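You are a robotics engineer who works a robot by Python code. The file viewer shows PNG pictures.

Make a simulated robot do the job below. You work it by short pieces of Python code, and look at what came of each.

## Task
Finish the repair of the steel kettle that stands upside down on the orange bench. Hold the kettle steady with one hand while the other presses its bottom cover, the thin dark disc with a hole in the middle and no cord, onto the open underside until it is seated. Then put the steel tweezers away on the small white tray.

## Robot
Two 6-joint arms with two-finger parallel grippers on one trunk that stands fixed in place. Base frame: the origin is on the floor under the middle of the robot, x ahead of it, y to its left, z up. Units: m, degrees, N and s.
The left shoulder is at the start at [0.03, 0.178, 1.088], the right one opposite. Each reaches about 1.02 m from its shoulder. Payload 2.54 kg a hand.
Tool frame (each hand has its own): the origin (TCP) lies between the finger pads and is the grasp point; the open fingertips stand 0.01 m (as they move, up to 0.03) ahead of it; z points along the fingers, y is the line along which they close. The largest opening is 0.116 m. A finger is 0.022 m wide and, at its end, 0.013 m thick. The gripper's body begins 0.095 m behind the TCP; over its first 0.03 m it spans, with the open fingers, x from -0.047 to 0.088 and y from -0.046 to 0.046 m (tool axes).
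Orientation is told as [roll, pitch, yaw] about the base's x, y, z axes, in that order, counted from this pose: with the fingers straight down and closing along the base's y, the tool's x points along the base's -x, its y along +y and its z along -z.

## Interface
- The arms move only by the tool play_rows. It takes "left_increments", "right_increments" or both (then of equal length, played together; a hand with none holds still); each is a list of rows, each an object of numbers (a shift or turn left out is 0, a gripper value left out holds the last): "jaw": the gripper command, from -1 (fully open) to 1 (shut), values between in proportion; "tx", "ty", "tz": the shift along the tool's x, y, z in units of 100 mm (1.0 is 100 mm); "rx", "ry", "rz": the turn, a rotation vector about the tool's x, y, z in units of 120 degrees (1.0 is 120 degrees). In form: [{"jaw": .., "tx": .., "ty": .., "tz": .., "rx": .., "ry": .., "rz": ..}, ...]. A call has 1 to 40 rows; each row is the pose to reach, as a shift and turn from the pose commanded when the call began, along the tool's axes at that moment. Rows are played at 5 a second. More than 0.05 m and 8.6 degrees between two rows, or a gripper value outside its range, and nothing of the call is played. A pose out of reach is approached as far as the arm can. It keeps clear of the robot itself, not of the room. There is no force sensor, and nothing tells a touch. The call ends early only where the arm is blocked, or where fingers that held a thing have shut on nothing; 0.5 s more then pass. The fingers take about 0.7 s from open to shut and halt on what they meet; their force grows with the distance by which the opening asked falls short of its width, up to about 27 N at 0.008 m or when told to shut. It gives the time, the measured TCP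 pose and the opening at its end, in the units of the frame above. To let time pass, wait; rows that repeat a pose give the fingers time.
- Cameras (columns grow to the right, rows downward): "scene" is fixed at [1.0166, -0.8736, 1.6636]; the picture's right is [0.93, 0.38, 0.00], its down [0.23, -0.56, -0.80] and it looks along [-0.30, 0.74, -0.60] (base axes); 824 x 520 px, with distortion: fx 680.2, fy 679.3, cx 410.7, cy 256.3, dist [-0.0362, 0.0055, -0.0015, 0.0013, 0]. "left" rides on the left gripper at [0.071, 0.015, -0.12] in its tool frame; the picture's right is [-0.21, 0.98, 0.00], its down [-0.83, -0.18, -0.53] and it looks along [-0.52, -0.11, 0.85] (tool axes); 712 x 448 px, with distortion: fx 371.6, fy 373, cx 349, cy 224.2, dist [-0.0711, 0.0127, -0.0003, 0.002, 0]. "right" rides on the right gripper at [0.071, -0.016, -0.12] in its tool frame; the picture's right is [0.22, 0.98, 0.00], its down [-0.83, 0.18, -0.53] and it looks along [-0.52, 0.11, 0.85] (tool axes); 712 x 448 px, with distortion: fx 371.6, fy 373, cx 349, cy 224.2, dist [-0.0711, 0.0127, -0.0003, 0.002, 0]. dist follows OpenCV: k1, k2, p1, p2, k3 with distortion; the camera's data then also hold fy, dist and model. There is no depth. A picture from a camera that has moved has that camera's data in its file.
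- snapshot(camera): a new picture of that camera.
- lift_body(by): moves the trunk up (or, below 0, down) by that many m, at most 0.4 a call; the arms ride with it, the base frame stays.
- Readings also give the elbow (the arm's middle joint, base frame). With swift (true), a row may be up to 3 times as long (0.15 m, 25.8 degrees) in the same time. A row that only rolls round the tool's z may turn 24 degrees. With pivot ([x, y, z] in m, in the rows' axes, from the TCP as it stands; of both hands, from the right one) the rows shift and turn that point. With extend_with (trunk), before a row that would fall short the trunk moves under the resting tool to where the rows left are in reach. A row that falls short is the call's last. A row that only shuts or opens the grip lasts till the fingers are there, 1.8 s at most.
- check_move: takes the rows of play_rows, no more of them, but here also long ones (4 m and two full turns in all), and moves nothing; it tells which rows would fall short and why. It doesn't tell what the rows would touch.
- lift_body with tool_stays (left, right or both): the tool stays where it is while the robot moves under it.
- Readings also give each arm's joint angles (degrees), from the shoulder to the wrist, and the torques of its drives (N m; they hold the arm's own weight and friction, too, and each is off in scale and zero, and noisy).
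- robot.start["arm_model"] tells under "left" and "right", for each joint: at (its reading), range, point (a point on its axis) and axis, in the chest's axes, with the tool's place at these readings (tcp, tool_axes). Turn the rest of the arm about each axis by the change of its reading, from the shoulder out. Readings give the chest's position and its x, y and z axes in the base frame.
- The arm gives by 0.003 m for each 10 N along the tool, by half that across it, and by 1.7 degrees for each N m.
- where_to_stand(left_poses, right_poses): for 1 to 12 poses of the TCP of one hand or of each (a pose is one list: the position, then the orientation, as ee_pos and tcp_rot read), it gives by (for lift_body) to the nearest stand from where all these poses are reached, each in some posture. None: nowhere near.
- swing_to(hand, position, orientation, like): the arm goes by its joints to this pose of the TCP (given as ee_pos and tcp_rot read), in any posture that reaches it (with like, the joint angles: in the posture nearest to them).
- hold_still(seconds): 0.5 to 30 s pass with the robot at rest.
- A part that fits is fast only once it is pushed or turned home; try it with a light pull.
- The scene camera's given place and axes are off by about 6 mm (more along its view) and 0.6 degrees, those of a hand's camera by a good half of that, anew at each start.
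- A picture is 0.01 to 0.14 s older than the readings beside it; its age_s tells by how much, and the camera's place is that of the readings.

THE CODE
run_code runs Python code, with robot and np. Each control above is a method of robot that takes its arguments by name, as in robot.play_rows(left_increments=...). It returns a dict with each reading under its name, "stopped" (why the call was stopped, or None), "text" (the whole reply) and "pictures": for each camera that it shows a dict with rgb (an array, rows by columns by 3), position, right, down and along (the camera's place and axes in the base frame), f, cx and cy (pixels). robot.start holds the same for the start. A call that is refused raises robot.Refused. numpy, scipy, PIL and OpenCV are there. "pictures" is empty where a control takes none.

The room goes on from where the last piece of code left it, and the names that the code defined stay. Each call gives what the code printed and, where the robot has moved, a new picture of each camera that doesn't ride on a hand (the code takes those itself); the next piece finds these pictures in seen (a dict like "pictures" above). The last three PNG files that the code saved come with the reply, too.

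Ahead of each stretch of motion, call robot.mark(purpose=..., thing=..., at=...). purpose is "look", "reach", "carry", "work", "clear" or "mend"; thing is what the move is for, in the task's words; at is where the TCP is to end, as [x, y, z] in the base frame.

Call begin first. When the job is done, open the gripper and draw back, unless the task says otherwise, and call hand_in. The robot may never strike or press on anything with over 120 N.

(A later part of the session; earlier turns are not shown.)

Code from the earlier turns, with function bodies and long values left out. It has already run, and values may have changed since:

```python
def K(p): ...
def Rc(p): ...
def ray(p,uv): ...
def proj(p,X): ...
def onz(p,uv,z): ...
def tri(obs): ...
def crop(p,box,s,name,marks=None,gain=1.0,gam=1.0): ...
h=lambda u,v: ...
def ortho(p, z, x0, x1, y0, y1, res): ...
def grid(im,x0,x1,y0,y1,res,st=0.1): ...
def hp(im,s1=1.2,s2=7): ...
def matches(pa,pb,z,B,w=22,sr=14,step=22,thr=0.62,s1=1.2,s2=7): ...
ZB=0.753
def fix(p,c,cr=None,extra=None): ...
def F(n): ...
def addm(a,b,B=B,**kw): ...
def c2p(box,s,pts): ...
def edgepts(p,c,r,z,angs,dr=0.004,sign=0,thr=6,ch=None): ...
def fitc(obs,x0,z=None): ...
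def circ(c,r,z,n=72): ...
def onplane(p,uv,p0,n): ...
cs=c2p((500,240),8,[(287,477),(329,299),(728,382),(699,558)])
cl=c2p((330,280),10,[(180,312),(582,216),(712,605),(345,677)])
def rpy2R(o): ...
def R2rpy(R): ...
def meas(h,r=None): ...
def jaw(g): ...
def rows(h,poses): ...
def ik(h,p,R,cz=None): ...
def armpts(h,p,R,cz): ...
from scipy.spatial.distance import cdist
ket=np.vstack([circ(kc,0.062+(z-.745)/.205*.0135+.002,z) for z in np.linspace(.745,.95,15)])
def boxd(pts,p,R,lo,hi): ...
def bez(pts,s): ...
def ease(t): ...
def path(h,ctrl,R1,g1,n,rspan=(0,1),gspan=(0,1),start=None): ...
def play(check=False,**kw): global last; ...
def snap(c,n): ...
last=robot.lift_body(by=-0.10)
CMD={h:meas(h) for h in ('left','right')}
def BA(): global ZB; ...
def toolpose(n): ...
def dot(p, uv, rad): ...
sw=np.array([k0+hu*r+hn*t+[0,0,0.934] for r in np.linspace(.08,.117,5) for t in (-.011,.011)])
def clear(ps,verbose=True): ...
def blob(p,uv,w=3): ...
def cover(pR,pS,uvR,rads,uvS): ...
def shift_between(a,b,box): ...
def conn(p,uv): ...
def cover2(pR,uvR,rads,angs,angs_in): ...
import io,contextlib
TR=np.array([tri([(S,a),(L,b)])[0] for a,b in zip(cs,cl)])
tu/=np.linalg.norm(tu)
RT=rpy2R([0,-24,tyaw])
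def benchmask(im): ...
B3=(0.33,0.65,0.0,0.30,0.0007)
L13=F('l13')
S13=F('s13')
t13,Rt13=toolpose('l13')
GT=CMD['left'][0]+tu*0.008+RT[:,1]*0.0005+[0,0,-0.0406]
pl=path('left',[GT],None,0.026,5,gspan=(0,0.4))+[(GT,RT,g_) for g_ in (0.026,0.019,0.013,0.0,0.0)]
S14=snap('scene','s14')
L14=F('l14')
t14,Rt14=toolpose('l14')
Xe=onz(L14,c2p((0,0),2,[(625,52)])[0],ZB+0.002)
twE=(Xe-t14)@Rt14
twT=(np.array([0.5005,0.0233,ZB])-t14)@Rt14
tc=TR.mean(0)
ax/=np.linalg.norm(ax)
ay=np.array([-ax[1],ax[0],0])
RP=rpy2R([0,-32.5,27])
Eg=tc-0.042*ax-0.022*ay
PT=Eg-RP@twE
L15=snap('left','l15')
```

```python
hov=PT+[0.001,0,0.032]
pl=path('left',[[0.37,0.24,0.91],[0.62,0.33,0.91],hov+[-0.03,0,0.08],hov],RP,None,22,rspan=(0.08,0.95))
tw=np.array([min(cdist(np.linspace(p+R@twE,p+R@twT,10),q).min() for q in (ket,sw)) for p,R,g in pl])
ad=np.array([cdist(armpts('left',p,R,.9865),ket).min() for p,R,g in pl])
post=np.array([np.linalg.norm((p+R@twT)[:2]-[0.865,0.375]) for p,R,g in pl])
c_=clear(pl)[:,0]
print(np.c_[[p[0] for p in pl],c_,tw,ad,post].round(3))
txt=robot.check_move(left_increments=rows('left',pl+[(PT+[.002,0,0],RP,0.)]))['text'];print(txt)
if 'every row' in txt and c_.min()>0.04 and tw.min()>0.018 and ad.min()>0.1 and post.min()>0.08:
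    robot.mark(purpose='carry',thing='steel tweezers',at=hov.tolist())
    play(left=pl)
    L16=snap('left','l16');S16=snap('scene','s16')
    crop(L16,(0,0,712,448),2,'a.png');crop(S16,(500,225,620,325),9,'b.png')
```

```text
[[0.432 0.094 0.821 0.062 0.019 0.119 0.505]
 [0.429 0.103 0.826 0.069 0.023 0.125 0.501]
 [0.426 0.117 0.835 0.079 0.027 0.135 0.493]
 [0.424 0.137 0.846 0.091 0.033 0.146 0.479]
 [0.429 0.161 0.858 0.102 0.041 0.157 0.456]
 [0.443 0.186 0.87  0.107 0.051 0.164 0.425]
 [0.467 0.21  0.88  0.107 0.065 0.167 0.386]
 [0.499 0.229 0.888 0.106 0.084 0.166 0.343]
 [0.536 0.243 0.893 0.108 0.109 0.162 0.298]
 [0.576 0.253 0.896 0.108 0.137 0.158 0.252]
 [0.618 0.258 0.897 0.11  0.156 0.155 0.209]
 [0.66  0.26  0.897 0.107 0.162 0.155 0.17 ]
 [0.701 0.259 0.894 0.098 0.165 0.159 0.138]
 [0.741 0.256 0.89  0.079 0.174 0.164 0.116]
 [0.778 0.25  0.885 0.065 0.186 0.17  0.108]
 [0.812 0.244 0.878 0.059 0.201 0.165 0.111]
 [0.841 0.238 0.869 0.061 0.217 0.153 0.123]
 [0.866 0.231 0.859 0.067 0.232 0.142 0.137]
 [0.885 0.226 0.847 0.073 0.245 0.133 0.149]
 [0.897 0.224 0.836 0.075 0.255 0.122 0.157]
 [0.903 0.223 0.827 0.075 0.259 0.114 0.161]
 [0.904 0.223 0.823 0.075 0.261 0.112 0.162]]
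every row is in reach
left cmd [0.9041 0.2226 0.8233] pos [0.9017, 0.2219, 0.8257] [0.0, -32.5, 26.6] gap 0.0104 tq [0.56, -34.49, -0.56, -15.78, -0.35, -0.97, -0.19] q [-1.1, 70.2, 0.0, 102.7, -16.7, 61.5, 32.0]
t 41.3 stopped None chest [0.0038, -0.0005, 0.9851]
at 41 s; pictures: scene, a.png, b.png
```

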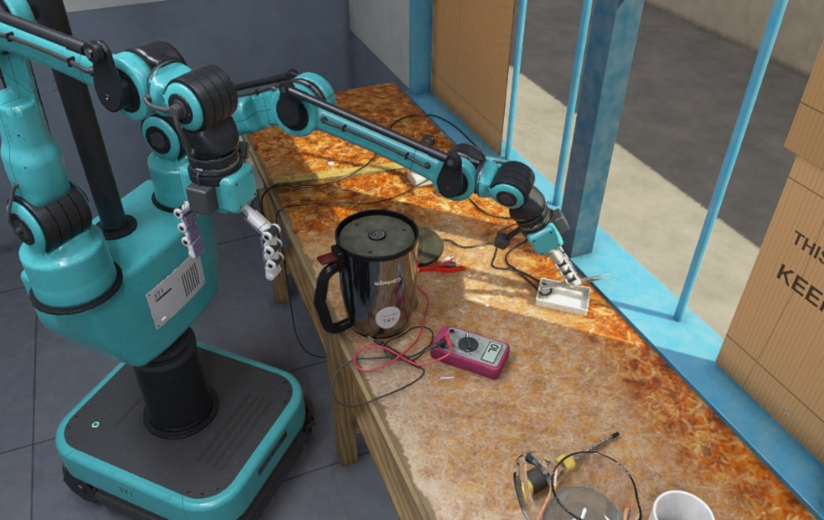

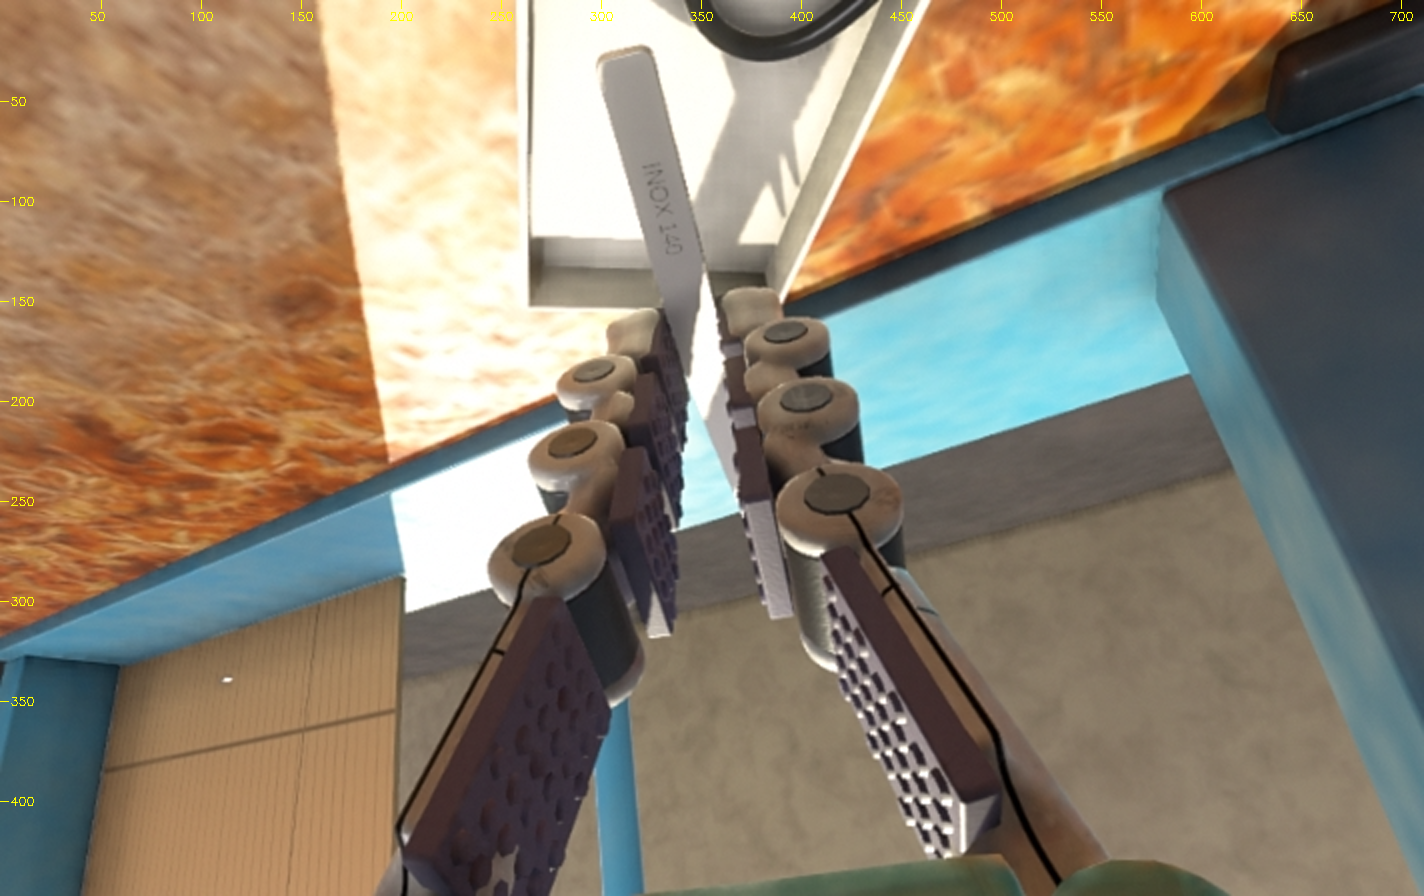

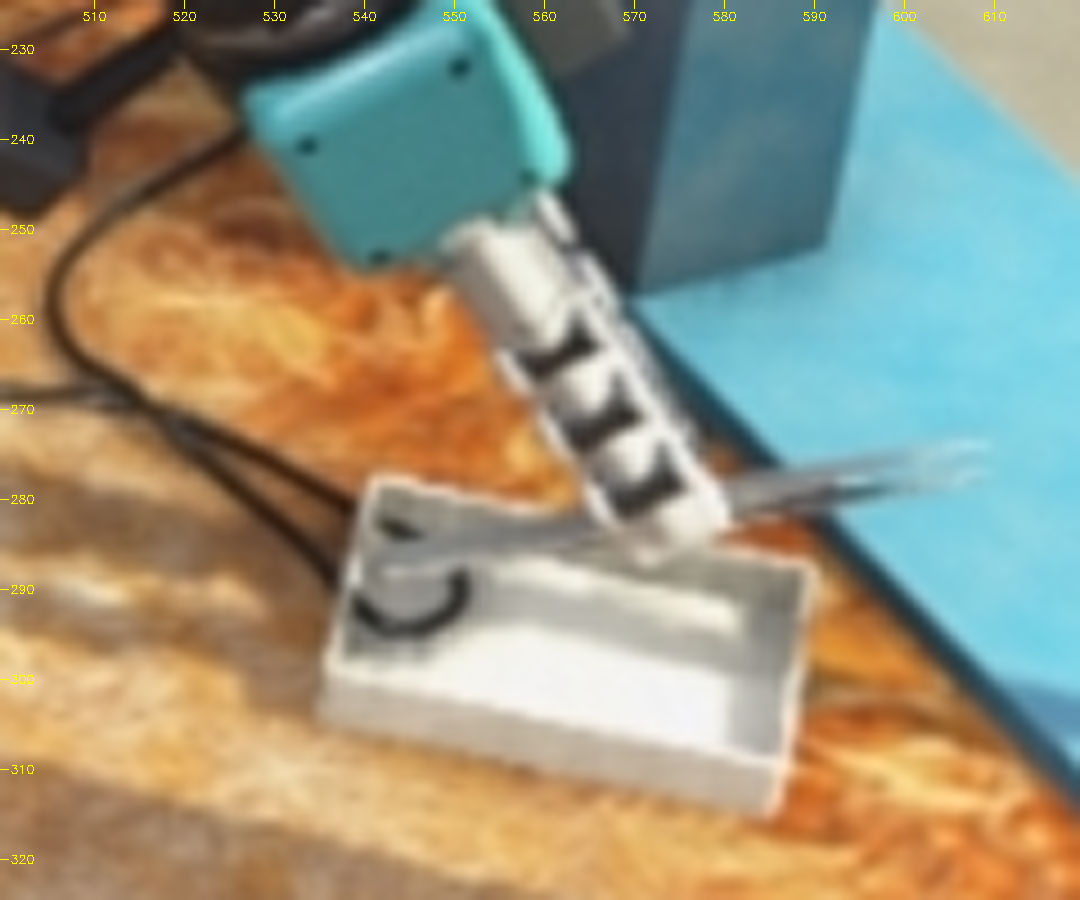

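```python
B4=(0.8,1.2,-0.1,0.4,0.001)
for n_ in ('s0','l1','r0'): addm(n_,'l16',B=B4,w=16,sr=9,step=10,thr=0.75,s1=1.8,s2=9)
with contextlib.redirect_stdout(io.StringIO()): BA()
S,L=F('s0'),F('l0');L16=F('l16');S16=F('s16');t16,Rt16=toolpose('l16');print(t16,R2rpy(Rt16),ZB)
TR=np.array([tri([(S,a),(L,b)])[0] for a,b in zip(cs,cl)]);tc=TR.mean(0)
tcoord=lambda X:np.array([(X-tc)@ax,(X-tc)@ay,X[2]-ZB])*1000
print([tcoord(x) for x in TR])
print('corner',tcoord(tri([(L16,c2p((0,0),2,[(522,311)])[0]),(S16,cs[3])])[0]))
print('floor corner',tcoord(onplane(L16,c2p((0,0),2,[(543,237)])[0],tc+ax*0.049,ax)))
E=t16+Rt16@twE;T=t16+Rt16@twT;print('E',tcoord(E),'T',tcoord(T))
Em,er=tri([(L16,c2p((0,0),2,[(625,52)])[0]),(S16,c2p((500,225),9,[(372,563)])[0])]);print('E top meas',tcoord(Em),er)
print('pred px',(proj(S16,T)+.5-[500,225])*9,(proj(S16,E)+.5-[500,225])*9)
a,b=tcoord(E),tcoord(T);s_=(49-a[0])/(b[0]-a[0]);print('at far wall',a+(b-a)*s_)
for uv in ((684,0),(720,47),(770,60)): print('cable',tcoord(onz(L16,c2p((0,0),2,[uv])[0],ZB+.003)))
for sx in (.011,-.011):
    for sy in (.025,-.025): print('finger',tcoord(t16+Rt16@[sx,sy,.03]))
```

```text
s0 l16 176 [ 2.7879 -1.4274  0.    ]
l1 l16 124 [ 2.4994 -1.3463  0.    ]
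r0 l16 166 [ 2.8708 -1.4328  0.    ]
[0.901  0.2222 0.8254] [  0.1359 -32.489   26.6168] 0.7478254442578949
[array([-50.3505, -35.6799,  16.8675]), array([-51.5964,  35.7026,  17.8758]), array([51.0606, 34.7751, 16.7005]), array([ 50.8862, -34.7978,  15.8808])]
corner [ 50.9424 -35.6755  16.6223]
floor corner [ 49.     -29.8368  -8.1819]
E [-44.1036 -21.5718  37.3593] T [82.9941 27.676  58.0839]
E top meas [-43.9664 -20.8937  38.5695] [array([-1. , -2.3]), array([ 0.3, -0.2])]
pred px [992.0225 470.7664] [372.7705 567.128 ]
at far wall [49.     14.504  52.5408]
cable [-30.6375  -5.134    3.    ]
cable [-21.5862   4.0749   3.    ]
cable [-19.8441  15.3254   3.    ]
finger [-1.6795 20.7528 46.4054]
finger [ 16.6708 -25.758   46.3054]
finger [15.5911 27.5413 58.2225]
finger [ 33.9414 -18.9695  58.1224]
at 41 s; pictures: none, as the robot has not moved
```

```python
PT=CMD['left'][0]+ax*0.0025+[0,0,-0.0343]
robot.mark(purpose='carry',thing='steel tweezers',at=PT.tolist())
play(left=path('left',[PT+[0,0,0.022],PT],None,None,6))
L17=snap('left','l17');S17=snap('scene','s17')
crop(L17,(0,0,712,448),2,'a.png',gam=1.3);crop(S17,(500,225,620,325),9,'b.png')
```

```text
left cmd [0.9066 0.2228 0.789 ] pos [0.9063, 0.2224, 0.7912] [0.0, -32.5, 26.6] gap 0.0104 tq [0.84, -34.44, -0.5, -16.31, -0.34, -0.74, -0.1] q [-1.1, 73.8, 0.0, 105.2, -16.6, 61.4, 32.0]
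t 42.9 stopped None chest [0.0038, -0.0005, 0.9851]
at 43 s; pictures: scene, a.png, b.png
```

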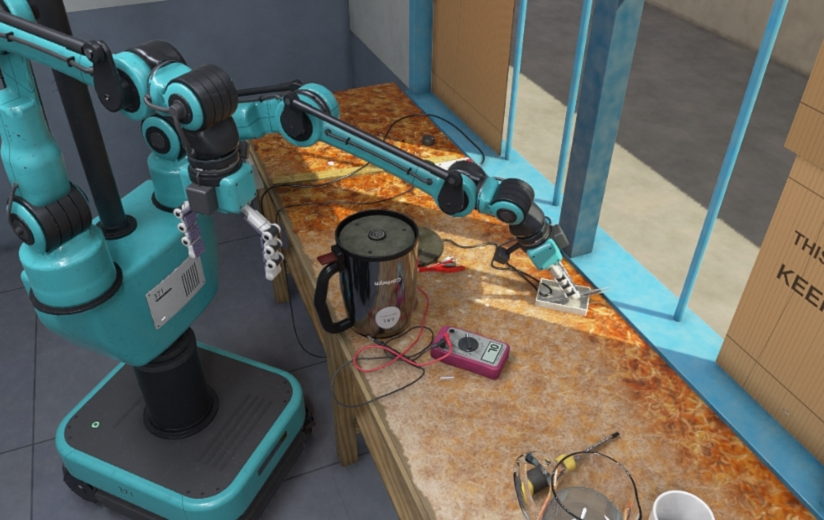

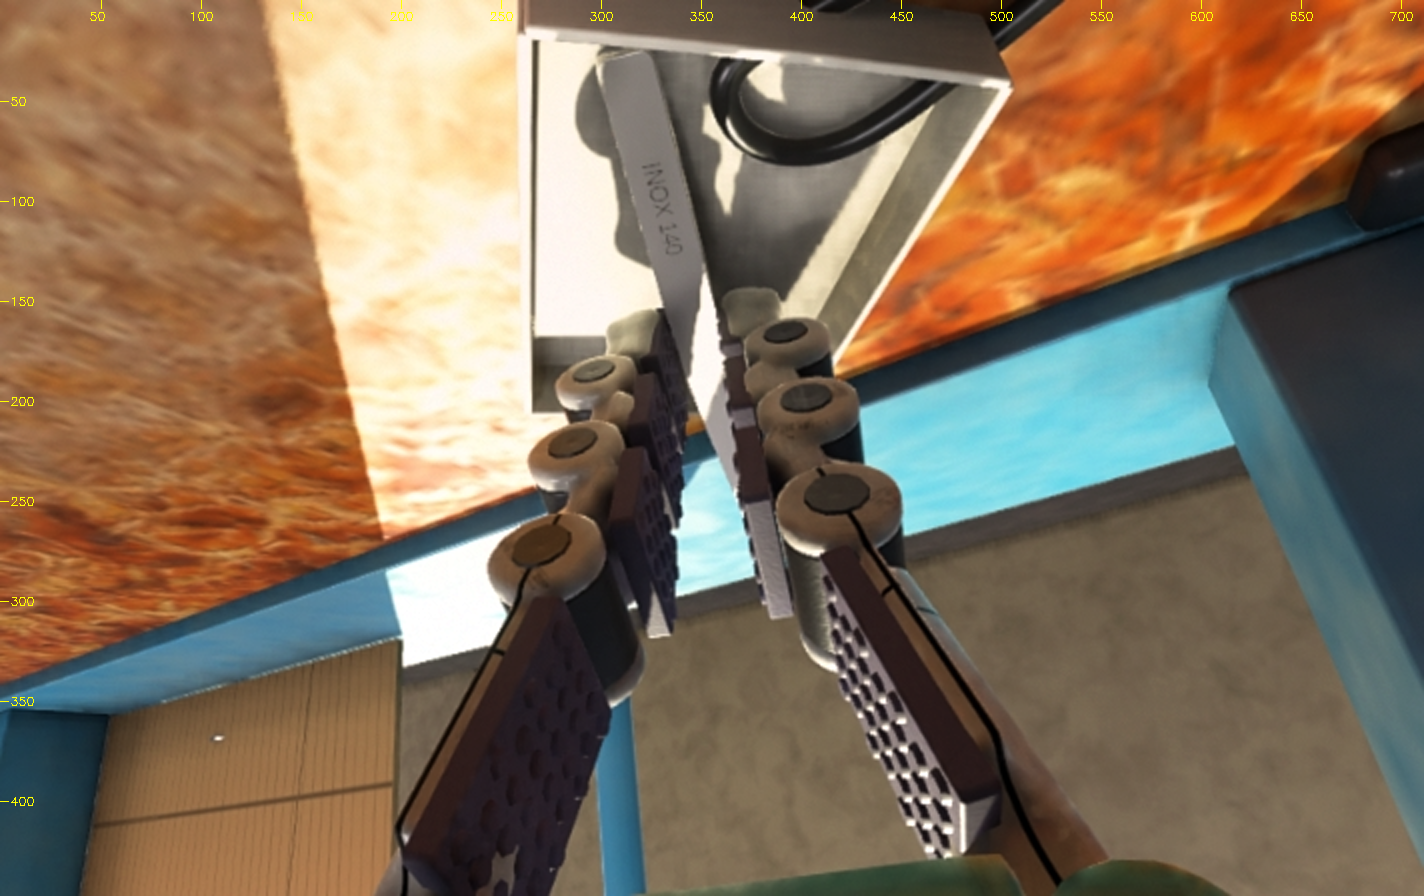

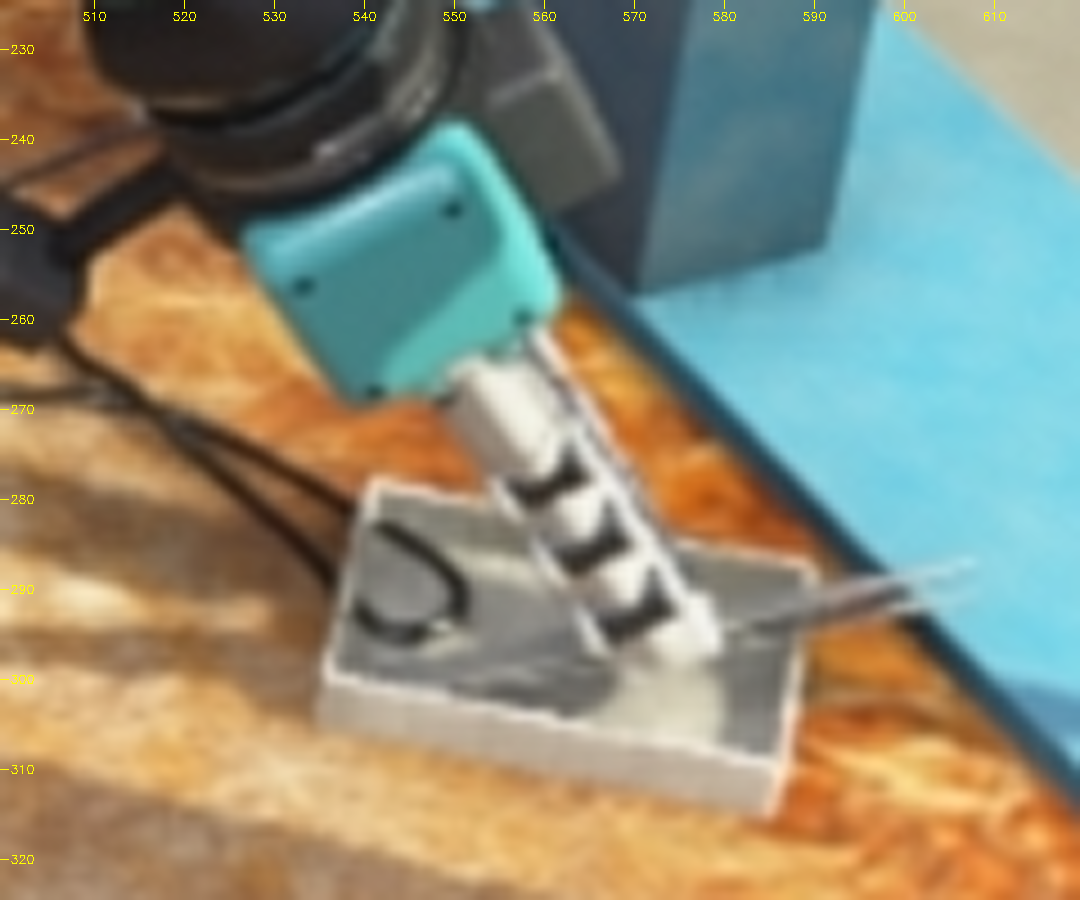

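```python
end=np.array([0.76,0.26,0.96])
robot.mark(purpose='clear',thing='steel tweezers',at=end.tolist())
play(left=[(PT,RP,0.021)])
pl=path('left',[PT+[-0.01,-0.005,0.09],end],rpy2R([0,-20,10]),0.116,12,rspan=(0.3,1),gspan=(0.3,0.7))
ad=min(cdist(armpts('left',p,R,.9855),ket).min() for p,R,g in pl);c_=clear(pl)[:,0].min()
txt=robot.check_move(left_increments=rows('left',pl))['text'];print(txt,ad,c_,[(round(p[2],3),round(g,3)) for p,R,g in pl])
if 'every row' in txt and ad>0.09 and c_>0.05 and last['left_finger_gap']>0.017: play(left=pl)
L18=snap('left','l18');S18=snap('scene','s18')
crop(L18,(0,0,712,448),2,'a.png',gam=1.3);crop(S18,(500,235,620,335),9,'b.png');crop(S18,(280,190,540,400),4,'c.png',gam=.8)
print('kettle',shift_between(F('s0'),S18,(314,244,345,268)),'tray',shift_between(F('s0'),S18,(532,300,590,318)),'cover',shift_between(S13,S18,(345,215,410,255)))
```

```text
left cmd [0.9066 0.2228 0.789 ] pos [0.9063, 0.222, 0.7912] [0.2, -32.3, 27.1] gap 0.0213 tq [0.0, -35.25, -0.51, -15.34, -0.5, -0.82, -0.12] q [-1.2, 74.0, 0.0, 104.8, -17.0, 61.7, 32.7]
t 43.7 stopped None chest [0.0037, -0.0005, 0.9851]
every row is in reach 0.09042397401733124 0.07031354030882675 [(np.float64(0.794), np.float64(0.021)), (np.float64(0.806), np.float64(0.021)), (np.float64(0.825), np.float64(0.021)), (np.float64(0.847), np.float64(0.029)), (np.float64(0.869), np.float64(0.049)), (np.float64(0.891), np.float64(0.069)), (np.float64(0.91), np.float64(0.088)), (np.float64(0.927), np.float64(0.108)), (np.float64(0.941), np.float64(0.116)), (np.float64(0.951), np.float64(0.116)), (np.float64(0.958), np.float64(0.116)), (np.float64(0.96), np.float64(0.116))]
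left cmd [0.76 0.26 0.96] pos [0.7588, 0.2594, 0.9611] [-0.2, -20.0, 10.1] gap 0.116 tq [0.6, -28.2, -0.29, -15.64, 0.02, -0.5, -0.14] q [6.0, 39.7, 0.0, 101.4, -1.2, 69.9, 4.2]
t 46.6 stopped None chest [0.0033, -0.0002, 0.9851]
kettle (array([-0.2703,  0.1306]), 0.9940073140580005) tray (array([-0.1706,  0.7198]), 0.8733405860668296) cover (array([0.0257, 0.0105]), 0.9981994245713995)
at 47 s; pictures: scene, a.png, b.png, c.png
```

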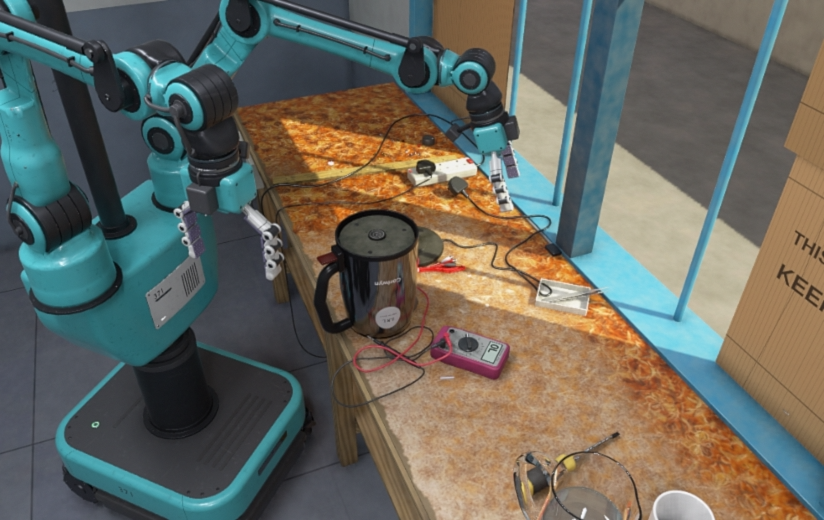

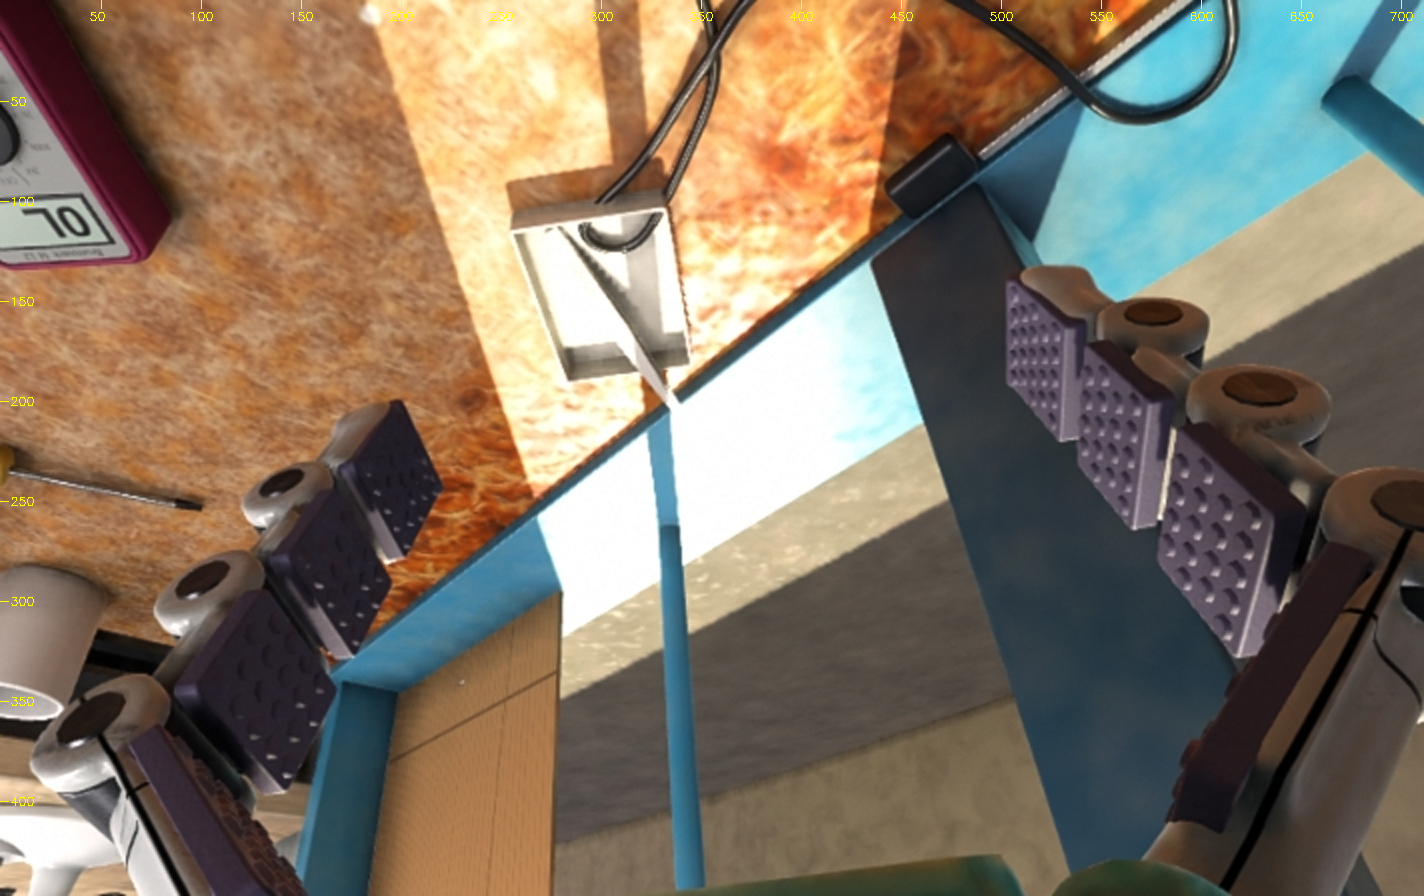

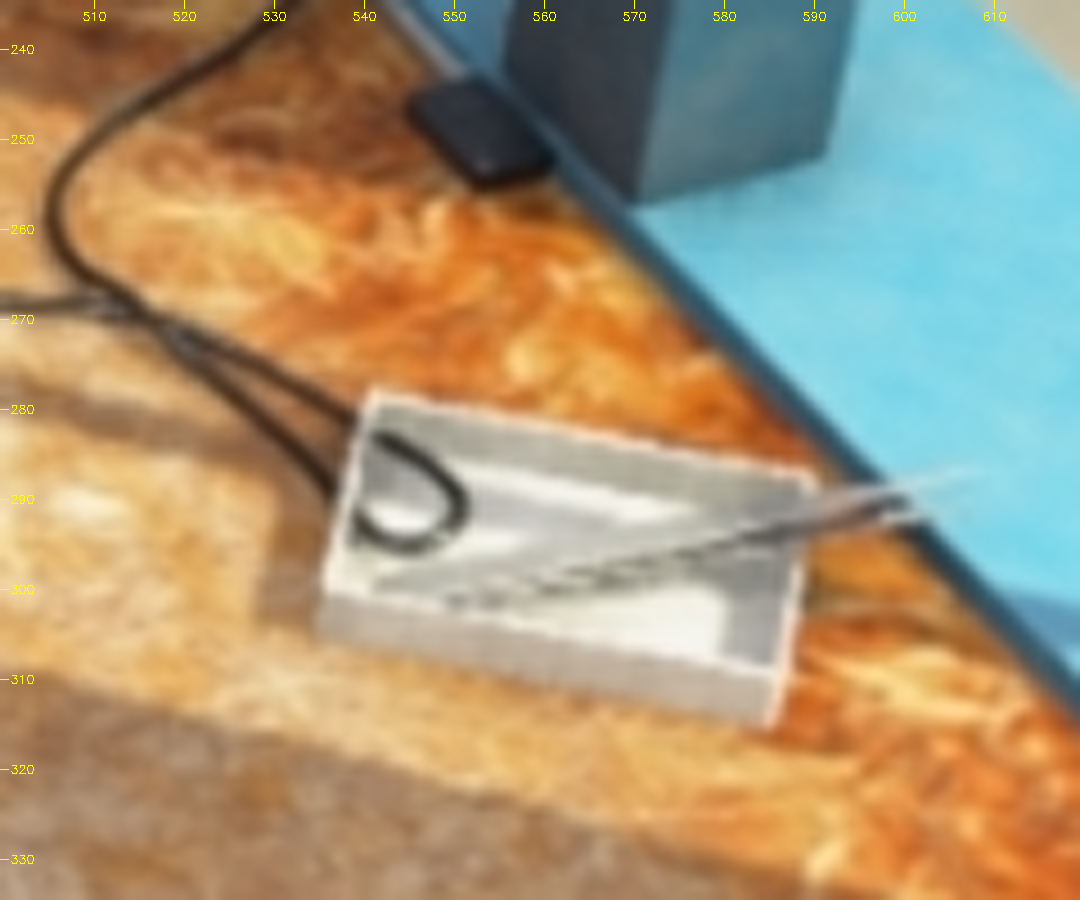

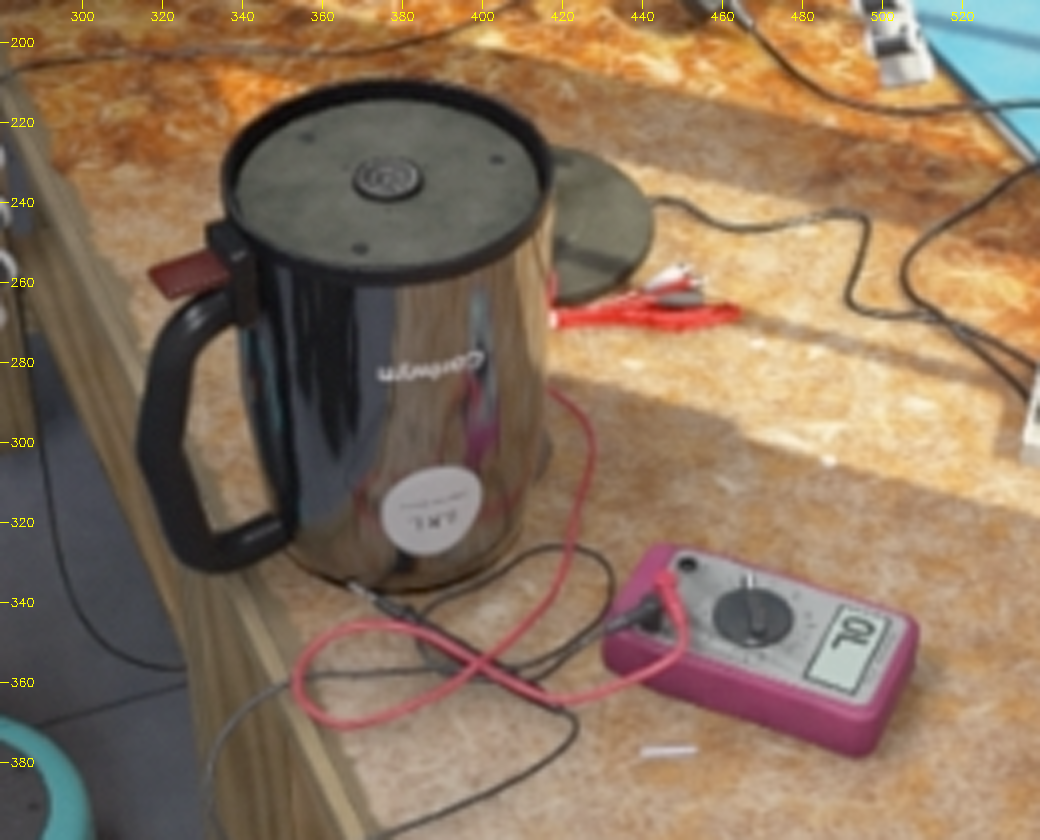

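Request:
hand_in()

```text
Handed in.
```

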